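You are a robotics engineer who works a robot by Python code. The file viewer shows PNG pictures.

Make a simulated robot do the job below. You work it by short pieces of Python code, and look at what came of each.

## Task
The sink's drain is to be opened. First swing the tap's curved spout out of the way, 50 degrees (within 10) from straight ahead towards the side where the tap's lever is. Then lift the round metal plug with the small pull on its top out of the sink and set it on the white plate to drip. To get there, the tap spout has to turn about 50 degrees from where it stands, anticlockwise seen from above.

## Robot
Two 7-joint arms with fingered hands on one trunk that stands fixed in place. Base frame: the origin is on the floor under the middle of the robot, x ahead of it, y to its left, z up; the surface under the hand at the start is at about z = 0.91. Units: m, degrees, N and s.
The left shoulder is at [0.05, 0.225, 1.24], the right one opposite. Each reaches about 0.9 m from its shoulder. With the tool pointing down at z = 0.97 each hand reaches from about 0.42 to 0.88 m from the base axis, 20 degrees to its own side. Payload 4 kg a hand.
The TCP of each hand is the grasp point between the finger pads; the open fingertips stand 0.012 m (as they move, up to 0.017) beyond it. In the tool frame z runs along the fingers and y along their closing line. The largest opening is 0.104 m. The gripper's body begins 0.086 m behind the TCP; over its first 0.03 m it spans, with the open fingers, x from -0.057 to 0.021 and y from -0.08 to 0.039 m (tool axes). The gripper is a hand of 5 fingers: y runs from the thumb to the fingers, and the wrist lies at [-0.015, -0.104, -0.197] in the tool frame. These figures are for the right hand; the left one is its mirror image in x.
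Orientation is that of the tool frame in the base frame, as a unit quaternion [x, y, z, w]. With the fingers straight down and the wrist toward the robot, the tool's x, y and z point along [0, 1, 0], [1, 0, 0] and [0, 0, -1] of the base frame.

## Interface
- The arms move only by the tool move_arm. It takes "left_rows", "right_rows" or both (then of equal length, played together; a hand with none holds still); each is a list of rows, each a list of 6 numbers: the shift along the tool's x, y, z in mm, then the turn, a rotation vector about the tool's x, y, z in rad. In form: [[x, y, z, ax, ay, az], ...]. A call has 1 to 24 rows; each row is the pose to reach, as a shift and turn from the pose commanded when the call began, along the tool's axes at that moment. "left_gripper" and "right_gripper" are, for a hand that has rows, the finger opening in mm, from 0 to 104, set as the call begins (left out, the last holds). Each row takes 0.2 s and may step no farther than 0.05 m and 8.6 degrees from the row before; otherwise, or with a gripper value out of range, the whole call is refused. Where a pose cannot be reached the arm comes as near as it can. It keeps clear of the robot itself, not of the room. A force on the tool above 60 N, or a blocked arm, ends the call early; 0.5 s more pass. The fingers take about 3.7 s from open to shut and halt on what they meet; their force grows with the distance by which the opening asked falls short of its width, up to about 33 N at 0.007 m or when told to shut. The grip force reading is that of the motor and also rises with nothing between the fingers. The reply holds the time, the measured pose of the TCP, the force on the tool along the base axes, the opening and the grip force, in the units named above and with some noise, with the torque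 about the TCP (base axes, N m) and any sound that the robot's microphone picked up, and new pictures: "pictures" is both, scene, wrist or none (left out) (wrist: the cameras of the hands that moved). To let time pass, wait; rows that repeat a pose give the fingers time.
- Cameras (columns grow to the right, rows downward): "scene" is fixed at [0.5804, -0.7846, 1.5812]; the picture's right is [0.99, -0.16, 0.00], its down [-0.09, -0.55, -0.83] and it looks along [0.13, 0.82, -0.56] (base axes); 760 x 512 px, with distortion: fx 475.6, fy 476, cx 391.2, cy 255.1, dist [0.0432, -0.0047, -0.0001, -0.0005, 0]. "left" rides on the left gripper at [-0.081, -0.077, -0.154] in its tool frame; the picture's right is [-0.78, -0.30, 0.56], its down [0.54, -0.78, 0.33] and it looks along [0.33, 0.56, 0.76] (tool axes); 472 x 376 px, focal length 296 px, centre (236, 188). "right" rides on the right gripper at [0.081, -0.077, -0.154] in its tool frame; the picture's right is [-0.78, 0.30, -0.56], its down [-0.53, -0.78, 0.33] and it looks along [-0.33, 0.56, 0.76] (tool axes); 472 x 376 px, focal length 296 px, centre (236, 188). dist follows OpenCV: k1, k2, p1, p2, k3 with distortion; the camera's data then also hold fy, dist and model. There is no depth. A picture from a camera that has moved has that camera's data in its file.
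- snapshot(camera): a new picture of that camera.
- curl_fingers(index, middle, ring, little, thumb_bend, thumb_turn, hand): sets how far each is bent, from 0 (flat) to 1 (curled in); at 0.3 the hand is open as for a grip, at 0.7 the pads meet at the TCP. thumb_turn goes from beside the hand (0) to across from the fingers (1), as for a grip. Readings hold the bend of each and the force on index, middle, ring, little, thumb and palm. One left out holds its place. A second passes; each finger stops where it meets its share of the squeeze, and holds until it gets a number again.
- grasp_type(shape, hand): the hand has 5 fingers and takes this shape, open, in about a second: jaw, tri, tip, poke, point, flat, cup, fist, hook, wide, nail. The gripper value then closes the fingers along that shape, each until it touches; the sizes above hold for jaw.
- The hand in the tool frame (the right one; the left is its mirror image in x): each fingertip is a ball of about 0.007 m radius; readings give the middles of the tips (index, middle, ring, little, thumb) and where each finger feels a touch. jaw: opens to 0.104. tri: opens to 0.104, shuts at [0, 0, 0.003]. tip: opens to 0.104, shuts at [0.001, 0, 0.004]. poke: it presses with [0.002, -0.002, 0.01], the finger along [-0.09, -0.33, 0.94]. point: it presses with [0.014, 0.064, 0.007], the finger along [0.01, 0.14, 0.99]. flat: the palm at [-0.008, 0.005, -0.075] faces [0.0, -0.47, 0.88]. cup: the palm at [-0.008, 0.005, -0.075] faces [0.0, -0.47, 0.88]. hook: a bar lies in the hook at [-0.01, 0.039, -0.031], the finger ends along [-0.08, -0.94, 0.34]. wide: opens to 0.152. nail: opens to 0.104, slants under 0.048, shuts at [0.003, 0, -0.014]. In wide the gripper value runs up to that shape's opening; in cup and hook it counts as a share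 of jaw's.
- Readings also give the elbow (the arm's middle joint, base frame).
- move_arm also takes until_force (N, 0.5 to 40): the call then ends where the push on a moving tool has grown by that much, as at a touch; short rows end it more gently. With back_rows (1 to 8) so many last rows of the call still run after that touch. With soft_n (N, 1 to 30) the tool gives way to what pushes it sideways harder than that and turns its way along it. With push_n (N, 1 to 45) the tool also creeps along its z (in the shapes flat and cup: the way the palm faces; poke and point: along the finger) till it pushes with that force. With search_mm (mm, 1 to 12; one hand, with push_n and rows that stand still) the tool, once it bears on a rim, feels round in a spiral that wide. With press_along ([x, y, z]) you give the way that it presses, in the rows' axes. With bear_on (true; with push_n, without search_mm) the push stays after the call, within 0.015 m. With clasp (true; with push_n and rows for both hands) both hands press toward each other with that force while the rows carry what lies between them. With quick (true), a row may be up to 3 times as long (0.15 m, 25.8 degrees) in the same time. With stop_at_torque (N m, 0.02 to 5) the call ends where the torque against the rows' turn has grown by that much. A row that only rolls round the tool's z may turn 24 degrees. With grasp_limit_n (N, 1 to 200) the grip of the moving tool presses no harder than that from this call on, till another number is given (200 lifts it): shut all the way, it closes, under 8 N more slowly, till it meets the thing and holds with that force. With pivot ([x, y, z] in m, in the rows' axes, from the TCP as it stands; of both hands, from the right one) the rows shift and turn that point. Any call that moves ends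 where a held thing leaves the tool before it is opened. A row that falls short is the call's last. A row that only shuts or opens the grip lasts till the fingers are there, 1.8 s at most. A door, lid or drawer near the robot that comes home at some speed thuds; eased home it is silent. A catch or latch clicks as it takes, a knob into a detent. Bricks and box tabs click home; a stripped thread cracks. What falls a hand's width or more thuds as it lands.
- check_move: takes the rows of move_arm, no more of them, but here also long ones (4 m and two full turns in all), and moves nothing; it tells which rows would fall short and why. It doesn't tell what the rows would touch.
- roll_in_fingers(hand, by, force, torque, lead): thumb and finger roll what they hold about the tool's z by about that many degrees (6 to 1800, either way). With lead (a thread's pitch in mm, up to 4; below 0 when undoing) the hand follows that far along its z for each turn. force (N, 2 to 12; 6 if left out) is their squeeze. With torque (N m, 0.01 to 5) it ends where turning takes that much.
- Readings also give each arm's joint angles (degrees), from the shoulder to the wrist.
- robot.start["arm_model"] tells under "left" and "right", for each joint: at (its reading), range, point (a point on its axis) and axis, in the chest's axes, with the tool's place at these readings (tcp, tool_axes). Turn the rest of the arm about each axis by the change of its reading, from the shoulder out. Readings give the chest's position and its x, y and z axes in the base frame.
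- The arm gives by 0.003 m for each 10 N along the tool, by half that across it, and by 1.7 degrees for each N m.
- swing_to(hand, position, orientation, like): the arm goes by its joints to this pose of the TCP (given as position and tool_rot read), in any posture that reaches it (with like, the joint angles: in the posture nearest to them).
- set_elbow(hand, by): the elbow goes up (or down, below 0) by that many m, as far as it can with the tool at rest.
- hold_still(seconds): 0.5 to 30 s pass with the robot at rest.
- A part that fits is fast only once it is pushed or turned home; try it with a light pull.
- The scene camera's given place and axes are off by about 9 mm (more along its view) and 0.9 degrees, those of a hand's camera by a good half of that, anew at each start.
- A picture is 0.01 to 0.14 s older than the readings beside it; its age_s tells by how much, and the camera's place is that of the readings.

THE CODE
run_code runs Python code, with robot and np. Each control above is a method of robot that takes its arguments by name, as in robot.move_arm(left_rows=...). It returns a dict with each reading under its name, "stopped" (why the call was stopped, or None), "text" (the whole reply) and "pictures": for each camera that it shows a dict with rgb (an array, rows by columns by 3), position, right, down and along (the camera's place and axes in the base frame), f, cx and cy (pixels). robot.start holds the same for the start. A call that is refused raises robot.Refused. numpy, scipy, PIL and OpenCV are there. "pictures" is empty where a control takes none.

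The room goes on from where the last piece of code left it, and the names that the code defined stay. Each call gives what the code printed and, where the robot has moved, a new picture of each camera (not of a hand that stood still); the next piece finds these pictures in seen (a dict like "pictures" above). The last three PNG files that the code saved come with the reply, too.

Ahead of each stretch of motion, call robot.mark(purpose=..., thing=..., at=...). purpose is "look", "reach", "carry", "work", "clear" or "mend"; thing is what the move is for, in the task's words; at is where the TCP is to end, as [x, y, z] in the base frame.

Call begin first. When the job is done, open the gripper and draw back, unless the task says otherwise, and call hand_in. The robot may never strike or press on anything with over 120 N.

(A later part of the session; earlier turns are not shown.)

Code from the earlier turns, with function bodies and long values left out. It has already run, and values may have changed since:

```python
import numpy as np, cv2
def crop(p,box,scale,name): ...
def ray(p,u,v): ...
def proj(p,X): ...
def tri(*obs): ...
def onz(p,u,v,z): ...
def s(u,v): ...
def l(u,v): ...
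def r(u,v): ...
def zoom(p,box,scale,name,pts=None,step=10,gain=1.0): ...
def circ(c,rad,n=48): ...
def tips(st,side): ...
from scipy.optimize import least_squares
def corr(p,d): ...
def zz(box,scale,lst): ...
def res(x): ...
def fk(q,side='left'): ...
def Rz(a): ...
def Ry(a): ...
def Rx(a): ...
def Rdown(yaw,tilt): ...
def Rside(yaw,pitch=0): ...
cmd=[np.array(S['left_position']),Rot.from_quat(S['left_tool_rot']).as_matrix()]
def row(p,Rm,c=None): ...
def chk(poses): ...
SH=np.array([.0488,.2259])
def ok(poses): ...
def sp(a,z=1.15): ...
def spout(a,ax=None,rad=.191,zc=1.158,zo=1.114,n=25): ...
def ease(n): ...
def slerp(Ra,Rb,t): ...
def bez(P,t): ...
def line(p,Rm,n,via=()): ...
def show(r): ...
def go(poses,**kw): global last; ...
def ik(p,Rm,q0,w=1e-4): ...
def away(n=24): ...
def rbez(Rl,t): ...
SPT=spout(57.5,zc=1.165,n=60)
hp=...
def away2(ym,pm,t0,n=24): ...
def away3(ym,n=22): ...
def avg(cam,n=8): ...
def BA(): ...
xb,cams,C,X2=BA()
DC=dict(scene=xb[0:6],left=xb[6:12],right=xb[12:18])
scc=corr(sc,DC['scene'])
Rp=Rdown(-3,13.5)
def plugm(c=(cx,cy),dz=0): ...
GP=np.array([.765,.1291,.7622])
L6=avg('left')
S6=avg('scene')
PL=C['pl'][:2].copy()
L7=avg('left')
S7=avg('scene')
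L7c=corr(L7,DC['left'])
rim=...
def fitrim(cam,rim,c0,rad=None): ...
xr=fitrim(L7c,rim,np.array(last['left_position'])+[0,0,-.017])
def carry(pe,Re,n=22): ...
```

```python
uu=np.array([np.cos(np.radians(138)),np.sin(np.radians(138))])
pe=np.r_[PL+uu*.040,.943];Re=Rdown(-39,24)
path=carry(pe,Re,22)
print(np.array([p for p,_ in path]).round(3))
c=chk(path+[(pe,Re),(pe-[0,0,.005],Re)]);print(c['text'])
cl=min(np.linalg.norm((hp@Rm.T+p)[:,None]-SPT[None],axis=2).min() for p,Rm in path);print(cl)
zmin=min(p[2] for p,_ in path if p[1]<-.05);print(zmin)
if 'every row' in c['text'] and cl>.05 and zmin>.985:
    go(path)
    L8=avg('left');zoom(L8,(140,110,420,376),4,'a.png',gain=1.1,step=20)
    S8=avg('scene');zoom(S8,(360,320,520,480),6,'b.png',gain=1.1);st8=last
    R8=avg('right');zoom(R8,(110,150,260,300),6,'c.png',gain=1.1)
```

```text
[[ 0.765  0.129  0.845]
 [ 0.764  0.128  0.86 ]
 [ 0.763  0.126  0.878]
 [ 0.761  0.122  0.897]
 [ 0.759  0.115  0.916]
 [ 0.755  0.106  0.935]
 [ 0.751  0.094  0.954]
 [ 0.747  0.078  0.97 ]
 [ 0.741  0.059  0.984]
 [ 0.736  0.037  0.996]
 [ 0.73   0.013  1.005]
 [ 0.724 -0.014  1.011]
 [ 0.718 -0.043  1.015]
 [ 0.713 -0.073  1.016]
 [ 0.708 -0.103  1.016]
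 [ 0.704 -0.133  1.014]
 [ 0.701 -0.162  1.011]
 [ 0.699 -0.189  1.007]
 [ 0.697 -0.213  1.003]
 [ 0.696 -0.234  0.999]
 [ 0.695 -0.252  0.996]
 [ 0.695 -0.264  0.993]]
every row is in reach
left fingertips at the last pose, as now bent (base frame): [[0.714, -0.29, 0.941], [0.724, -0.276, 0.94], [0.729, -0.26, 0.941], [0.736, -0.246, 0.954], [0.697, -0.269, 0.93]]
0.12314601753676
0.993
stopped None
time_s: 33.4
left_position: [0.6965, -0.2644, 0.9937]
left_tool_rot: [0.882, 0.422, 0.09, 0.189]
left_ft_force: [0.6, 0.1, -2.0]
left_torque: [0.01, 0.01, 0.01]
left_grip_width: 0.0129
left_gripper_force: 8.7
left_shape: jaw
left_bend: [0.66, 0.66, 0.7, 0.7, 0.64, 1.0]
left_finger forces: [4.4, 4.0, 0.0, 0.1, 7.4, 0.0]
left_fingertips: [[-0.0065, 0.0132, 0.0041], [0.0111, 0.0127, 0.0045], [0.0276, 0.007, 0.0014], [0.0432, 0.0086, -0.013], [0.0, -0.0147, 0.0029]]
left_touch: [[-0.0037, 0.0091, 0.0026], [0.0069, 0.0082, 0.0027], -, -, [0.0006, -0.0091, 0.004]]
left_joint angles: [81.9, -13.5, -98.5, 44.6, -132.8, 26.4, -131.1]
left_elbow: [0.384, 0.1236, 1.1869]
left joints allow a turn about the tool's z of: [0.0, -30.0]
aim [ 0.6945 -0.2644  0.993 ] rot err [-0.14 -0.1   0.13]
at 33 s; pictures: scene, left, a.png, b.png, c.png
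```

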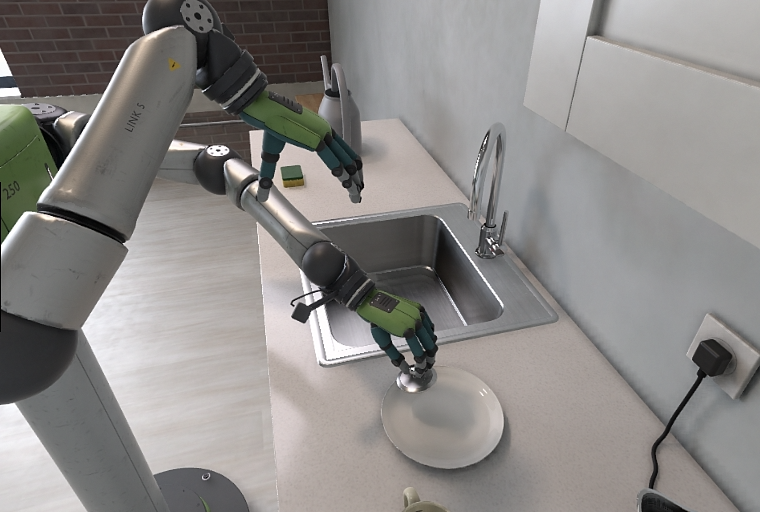

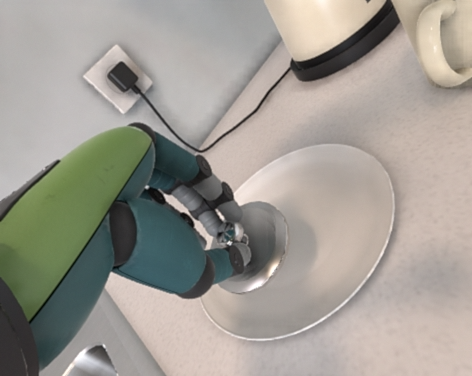

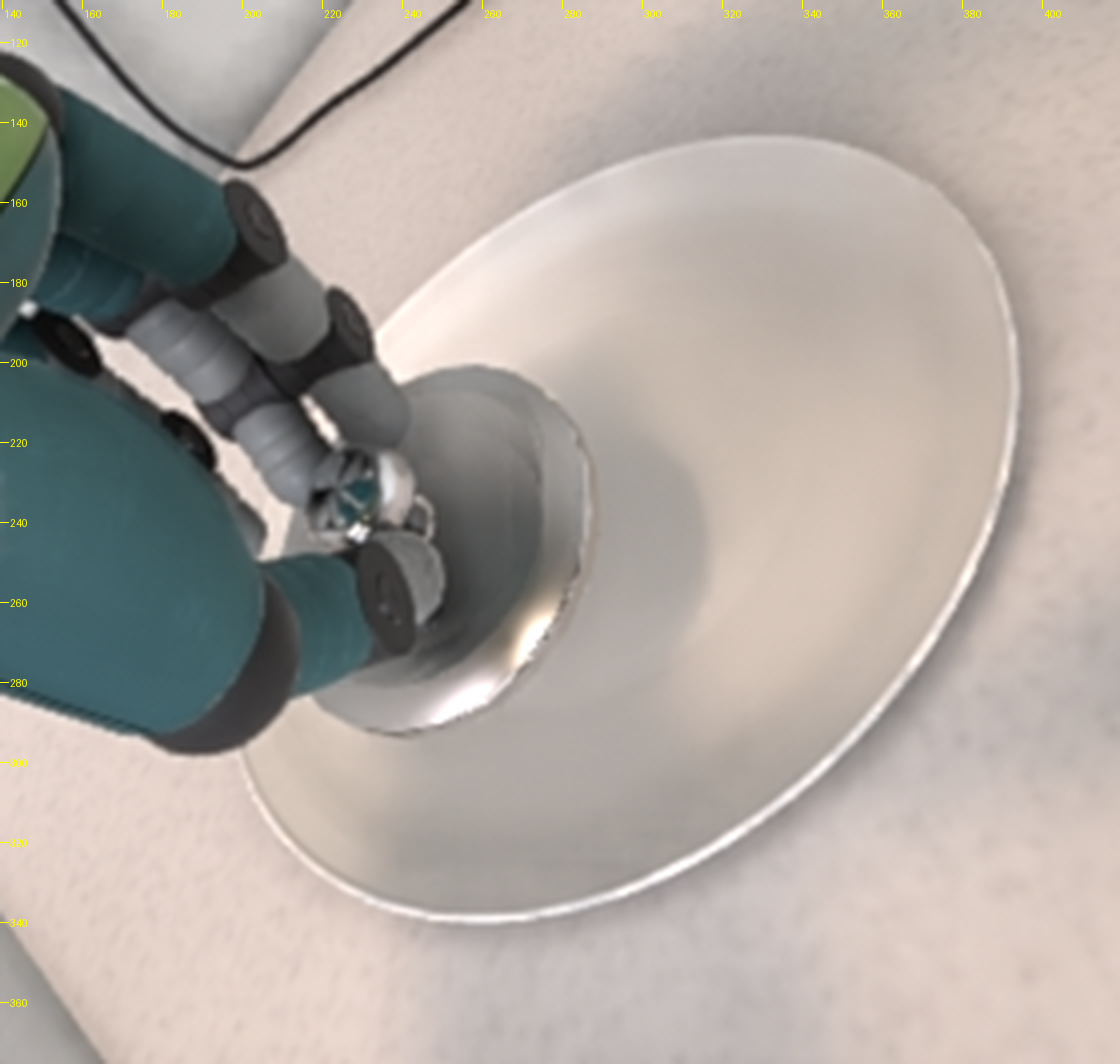

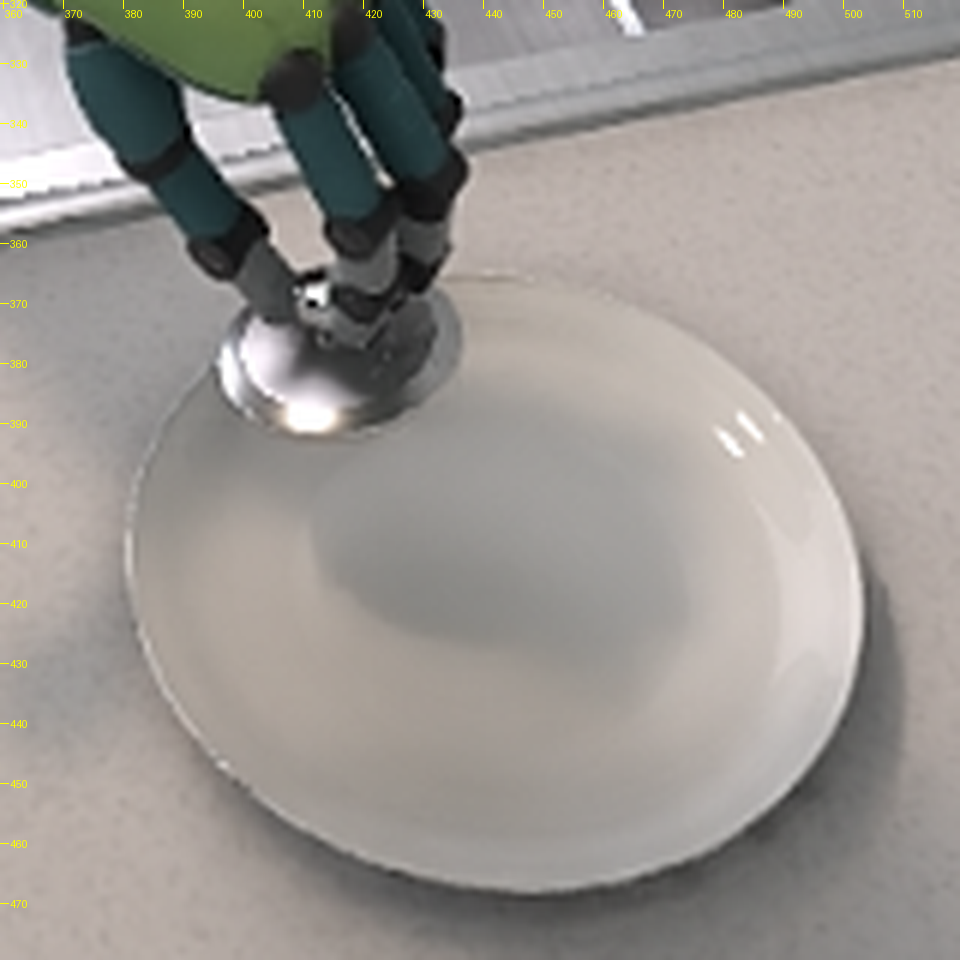

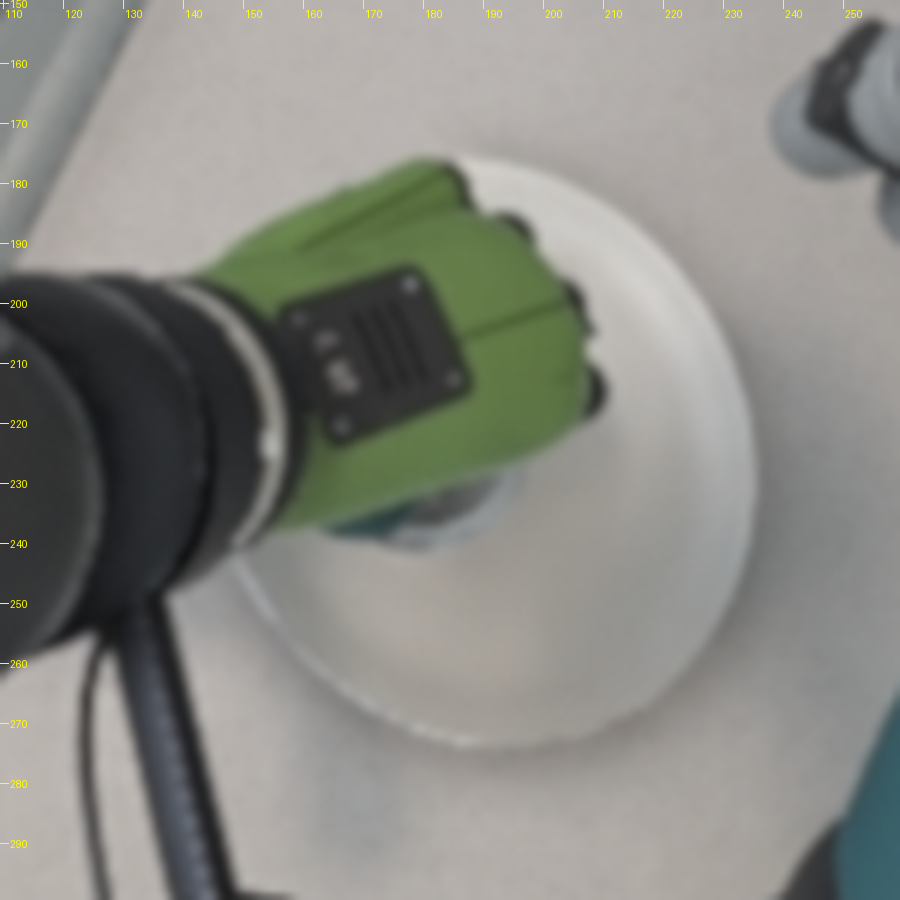

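```python
L8c=corr(L8,DC['left'])
pr=zz((140,110),4,[(385,320),(500,222),(640,152),(780,135),(930,180),(1005,290),(1018,420),(960,600),(830,775),(660,880),(480,922),(340,892),(248,780)])
f=lambda x:[np.linalg.norm(onz(L8c,u,v,x[2])-x)-.1004 for u,v in pr]
o=least_squares(f,[.736,-.303,.93]);print(o.x.round(4),np.round(o.fun,4))
PLc=o.x.copy()
for off in (.036,.038,.040,.042):
    p_=np.r_[PL+uu*off,.94]
    print(off,p_.round(4),np.linalg.norm(p_[:2]-PLc[:2]).round(4),chk([(p_+[0,0,.02],Re),(p_,Re),(p_-[0,0,.005],Re)])['text'].split('\n')[0])
```

```text
[ 0.7369 -0.307   0.9313] [ 0.0006  0.0009  0.0007 -0.0016 -0.0005 -0.0007 -0.0001  0.0005  0.0016
  0.0004 -0.0002 -0.0002 -0.0016]
0.036 [ 0.7095 -0.2791  0.94  ] 0.0391 left hand would fall short: row 2, 3 (row 2: the arm would meet the robot's body; short by 0.016 m and 0.0 degrees; no clear posture reaches the last pose from here)
0.038 [ 0.708  -0.2778  0.94  ] 0.0411 left hand would fall short: row 2, 3 (row 2: the arm would meet the robot's body; short by 0.007 m and 0.0 degrees; no clear posture reaches the last pose from here)
0.04 [ 0.7065 -0.2764  0.94  ] 0.0431 left hand would fall short: row 3 (row 3: the arm would meet the robot's body; short by 0.004 m and 0.0 degrees; no clear posture reaches the last pose from here)
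0.042 [ 0.705  -0.2751  0.94  ] 0.0451 every row is in reach
at 33 s; pictures: scene
```

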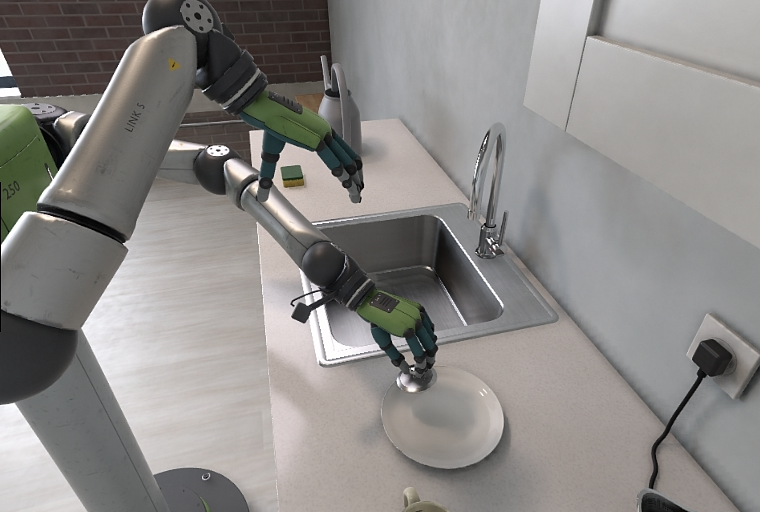

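```python
Re=Rdown(-39,25.5);pe=np.r_[PL+uu*.040,.937]
path=[(bez([cmd[0],pe+[0,0,.035],pe],t),slerp(cmd[1],Re,min(1,t*1.6))) for t in np.arange(1,13)/12]
c=chk(path);print(c['text'])
if 'every row' in c['text']:
    go(path,until_force=2.5)
    L9=avg('left');zoom(L9,(140,110,420,376),4,'a.png',gain=1.1,step=20)
    S9=avg('scene');zoom(S9,(360,320,520,480),6,'b.png',gain=1.1);st9=last
```

```text
every row is in reach
left fingertips at the last pose, as now bent (base frame): [[0.714, -0.29, 0.94], [0.724, -0.276, 0.939], [0.729, -0.26, 0.94], [0.736, -0.245, 0.953], [0.698, -0.269, 0.929]]
stopped stopped in row 12 (left hand): the force on the tool changed by as much as was asked; the commanded pose now lies on the row's line, as far along as the tool got
time_s: 36.5
left_position: [0.7069, -0.2777, 0.9444]
left_tool_rot: [0.88, 0.421, 0.096, 0.198]
left_ft_force: [0.8, -0.6, -0.5]
left_torque: [0.02, 0.04, 0.01]
left_grip_width: 0.0128
left_gripper_force: 9.5
left_shape: jaw
left_bend: [0.65, 0.66, 0.7, 0.7, 0.64, 1.0]
left_finger forces: [4.9, 4.8, 0.0, 0.0, 8.3, 0.0]
left_fingertips: [[-0.0061, 0.014, 0.004], [0.0111, 0.0127, 0.0045], [0.0276, 0.007, 0.0014], [0.0432, 0.0086, -0.013], [0.0, -0.0147, 0.0029]]
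left_touch: [[-0.0046, 0.0088, 0.0031], [0.0082, 0.0088, 0.0034], -, -, [0.0005, -0.0099, 0.0033]]
left_joint angles: [74.8, -20.6, -96.5, 28.8, -132.1, 18.5, -139.8]
left_elbow: [0.3583, 0.0792, 1.1555]
left joints allow a turn about the tool's z of: [0.0, -10.0]
stopped in row 12 (left hand): the force on the tool changed by as much as was asked; the commanded pose now lies on the row's line, as far along as the tool got
aim [ 0.7065 -0.2764  0.937 ] rot err [ 0.15 -0.02  0.16]
at 36 s; pictures: scene, left, a.png, b.png
```

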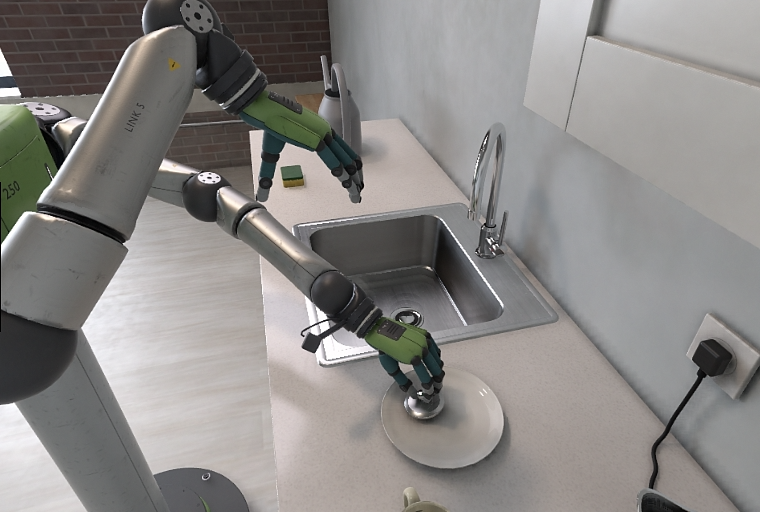

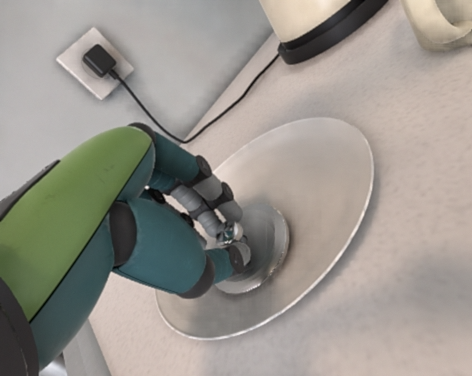

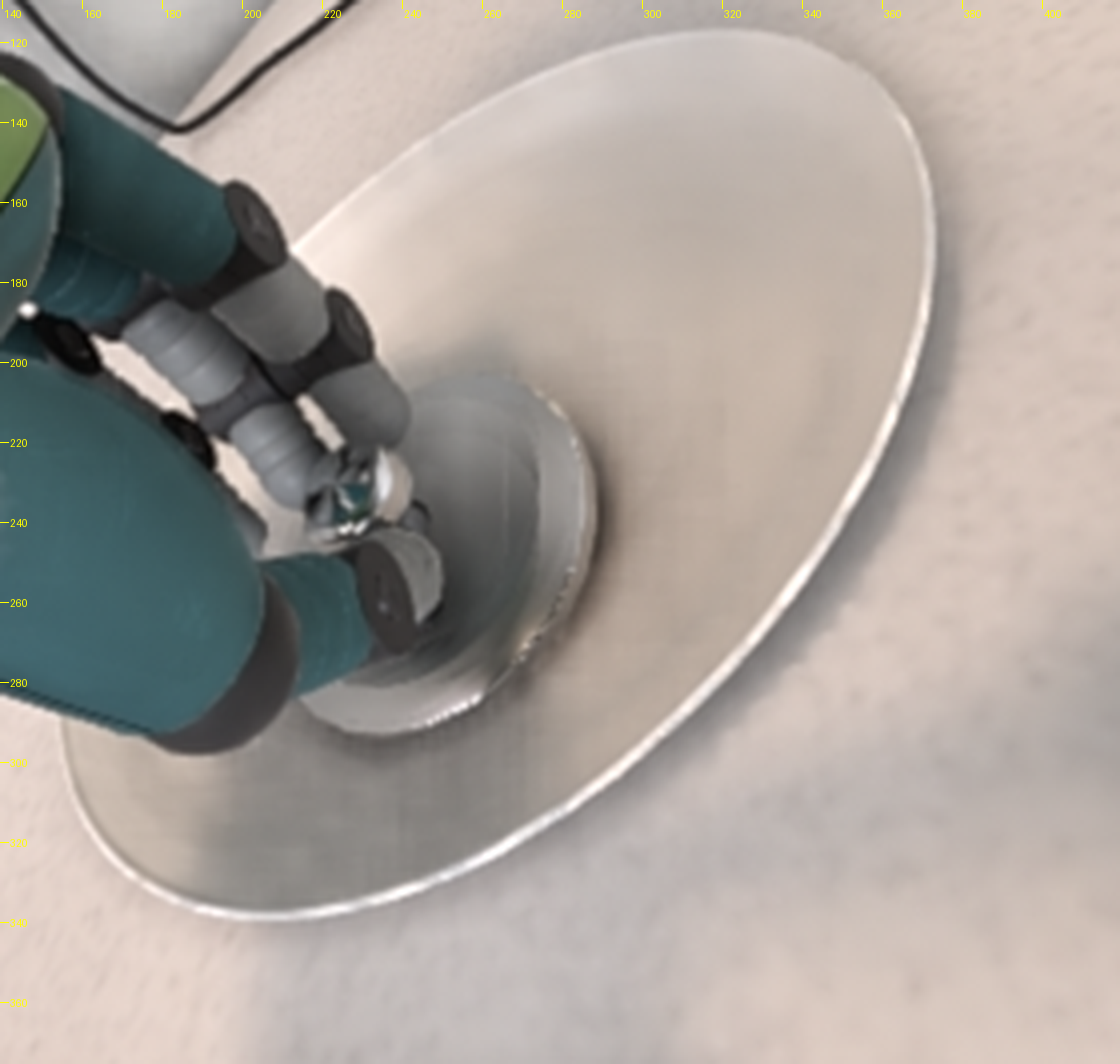

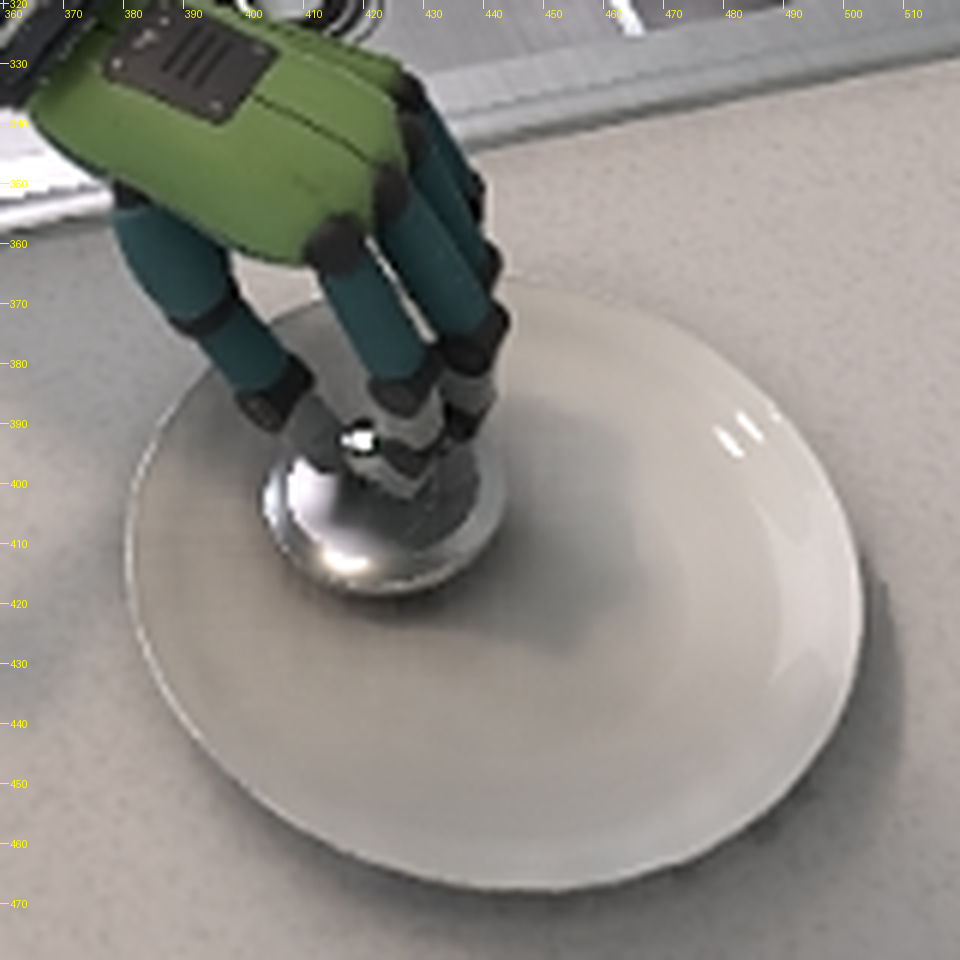

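```python
end=np.array([.63,-.10,1.09])
robot.mark(purpose='clear',thing='round metal plug',at=end.tolist())
go([(cmd[0],cmd[1])],left_gripper=29)
if max(last['left_finger forces'])<2.5:
    up=np.array([-.15,.12,1.])
    path=[(bez([cmd[0],cmd[0]+up*.07,cmd[0]+up*.13,end],t),slerp(cmd[1],Rdown(-28,20),t*t)) for t in ease(14)]
    c=chk(path);print(c['text'])
    if 'every row' in c['text']:go(path)
S10=avg('scene');zoom(S10,(360,320,520,480),6,'a.png',gain=1.1)
R10=avg('right');zoom(R10,(110,150,260,300),6,'b.png',gain=1.1)
zoom(S10,(380,100,560,340),4,'c.png',proj(scc,spout(55.8,ax=X2['collar'][:2],rad=.1905,zc=1.165)))
```

```text
stopped None
time_s: 37.7
left_position: [0.7071, -0.2777, 0.9441]
left_tool_rot: [0.88, 0.421, 0.096, 0.198]
left_ft_force: [0.3, 0.6, 0.5]
left_mean force: [0.35, -0.5, 0.79]
left_torque: [0.04, 0.01, 0.02]
left_grip_width: 0.0294
left_gripper_force: 0.0
left_shape: jaw
left_bend: [0.59, 0.59, 0.59, 0.59, 0.58, 1.0]
left_finger forces: [0.0, 0.0, 0.0, 0.0, 0.4, 0.1]
left_fingertips: [[-0.0064, 0.0216, 0.0039], [0.0104, 0.0216, 0.0024], [0.0276, 0.0204, 0.0007], [0.0438, 0.0232, -0.0131], [0.0004, -0.0219, 0.0034]]
left_touch: [-, -, -, -, [-0.004, -0.0244, 0.0118]]
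left_joint angles: [74.8, -20.6, -96.5, 28.8, -132.2, 18.4, -139.7]
left_elbow: [0.3583, 0.0792, 1.1555]
left joints allow a turn about the tool's z of: [0.0, -10.0]
aim [ 0.7069 -0.2777  0.9444] rot err [0. 0. 0.]
every row is in reach
left fingertips at the last pose, as now bent (base frame): [[0.646, -0.114, 1.093], [0.655, -0.099, 1.094], [0.661, -0.084, 1.096], [0.666, -0.069, 1.11], [0.613, -0.09, 1.079]]
stopped None
time_s: 41.0
left_position: [0.6309, -0.0983, 1.0911]
left_tool_rot: [0.844, 0.507, 0.089, 0.152]
left_ft_force: [-0.1, 0.2, -0.7]
left_torque: [0.04, -0.01, -0.02]
left_grip_width: 0.0295
left_gripper_force: 0.0
left_shape: jaw
left_bend: [0.59, 0.59, 0.59, 0.59, 0.58, 1.0]
left_finger forces: [0.0, 0.0, 0.1, 0.1, 0.1, 0.0]
left_fingertips: [[-0.0064, 0.0216, 0.0039], [0.0104, 0.0221, 0.0039], [0.0268, 0.0224, 0.0011], [0.0435, 0.0242, -0.0125], [0.0001, -0.0232, 0.0031]]
left_joint angles: [90.1, 17.1, -90.0, 92.9, -138.8, 55.5, -116.1]
left_elbow: [0.3886, 0.3108, 1.2419]
left joints allow a turn about the tool's z of: [30.0, -130.0]
aim [ 0.63 -0.1   1.09] rot err [-0.33 -0.15 -0.05]
at 41 s; pictures: scene, left, a.png, b.png, c.png
```

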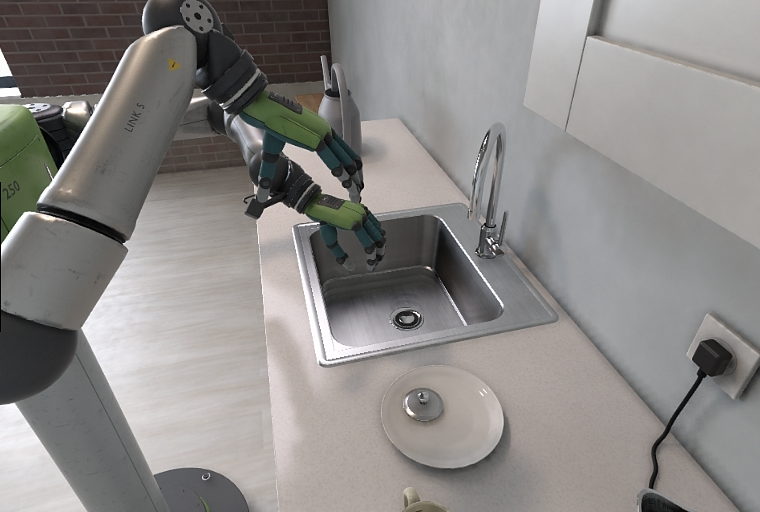

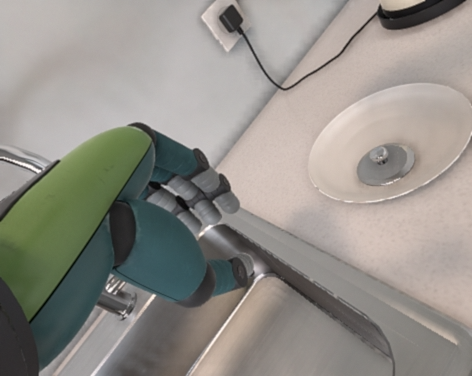

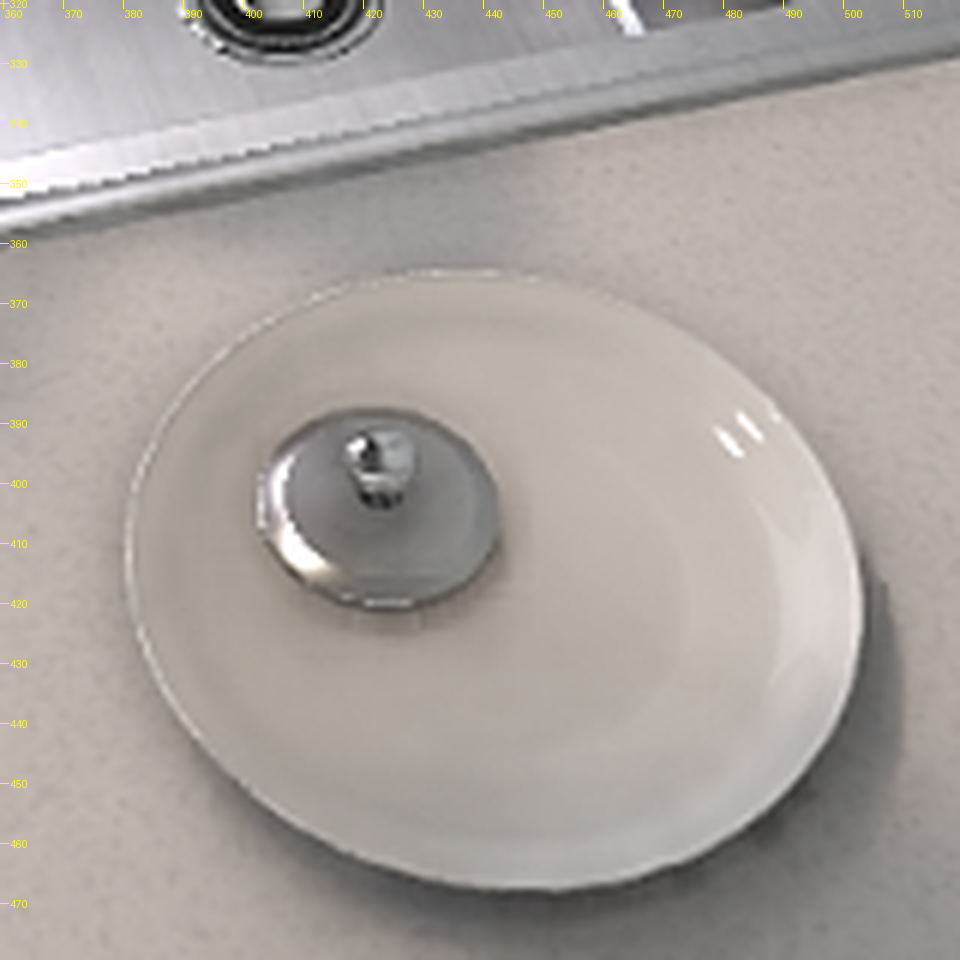

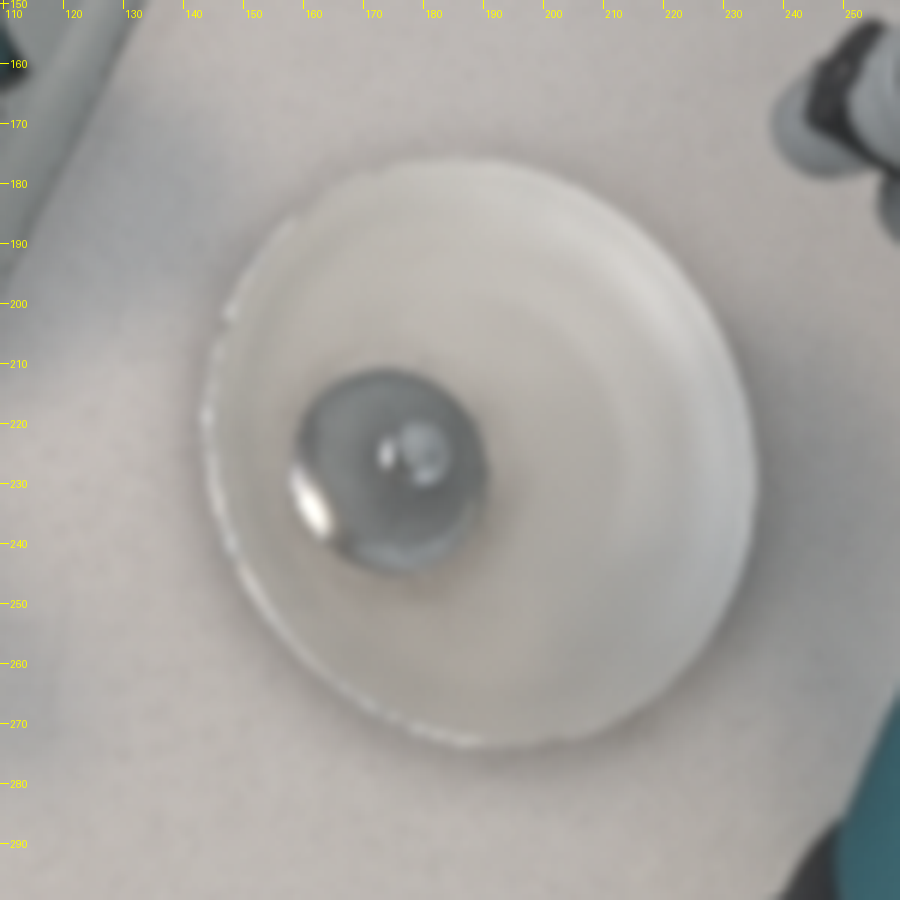

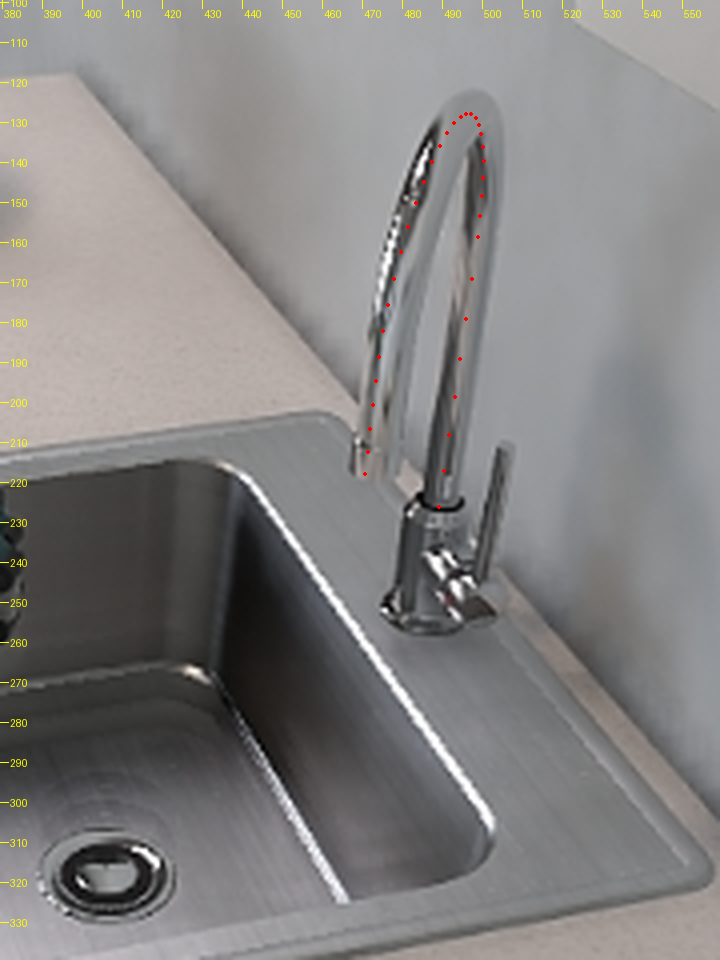

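Request:
hand_in()

```text
Handed in.
```

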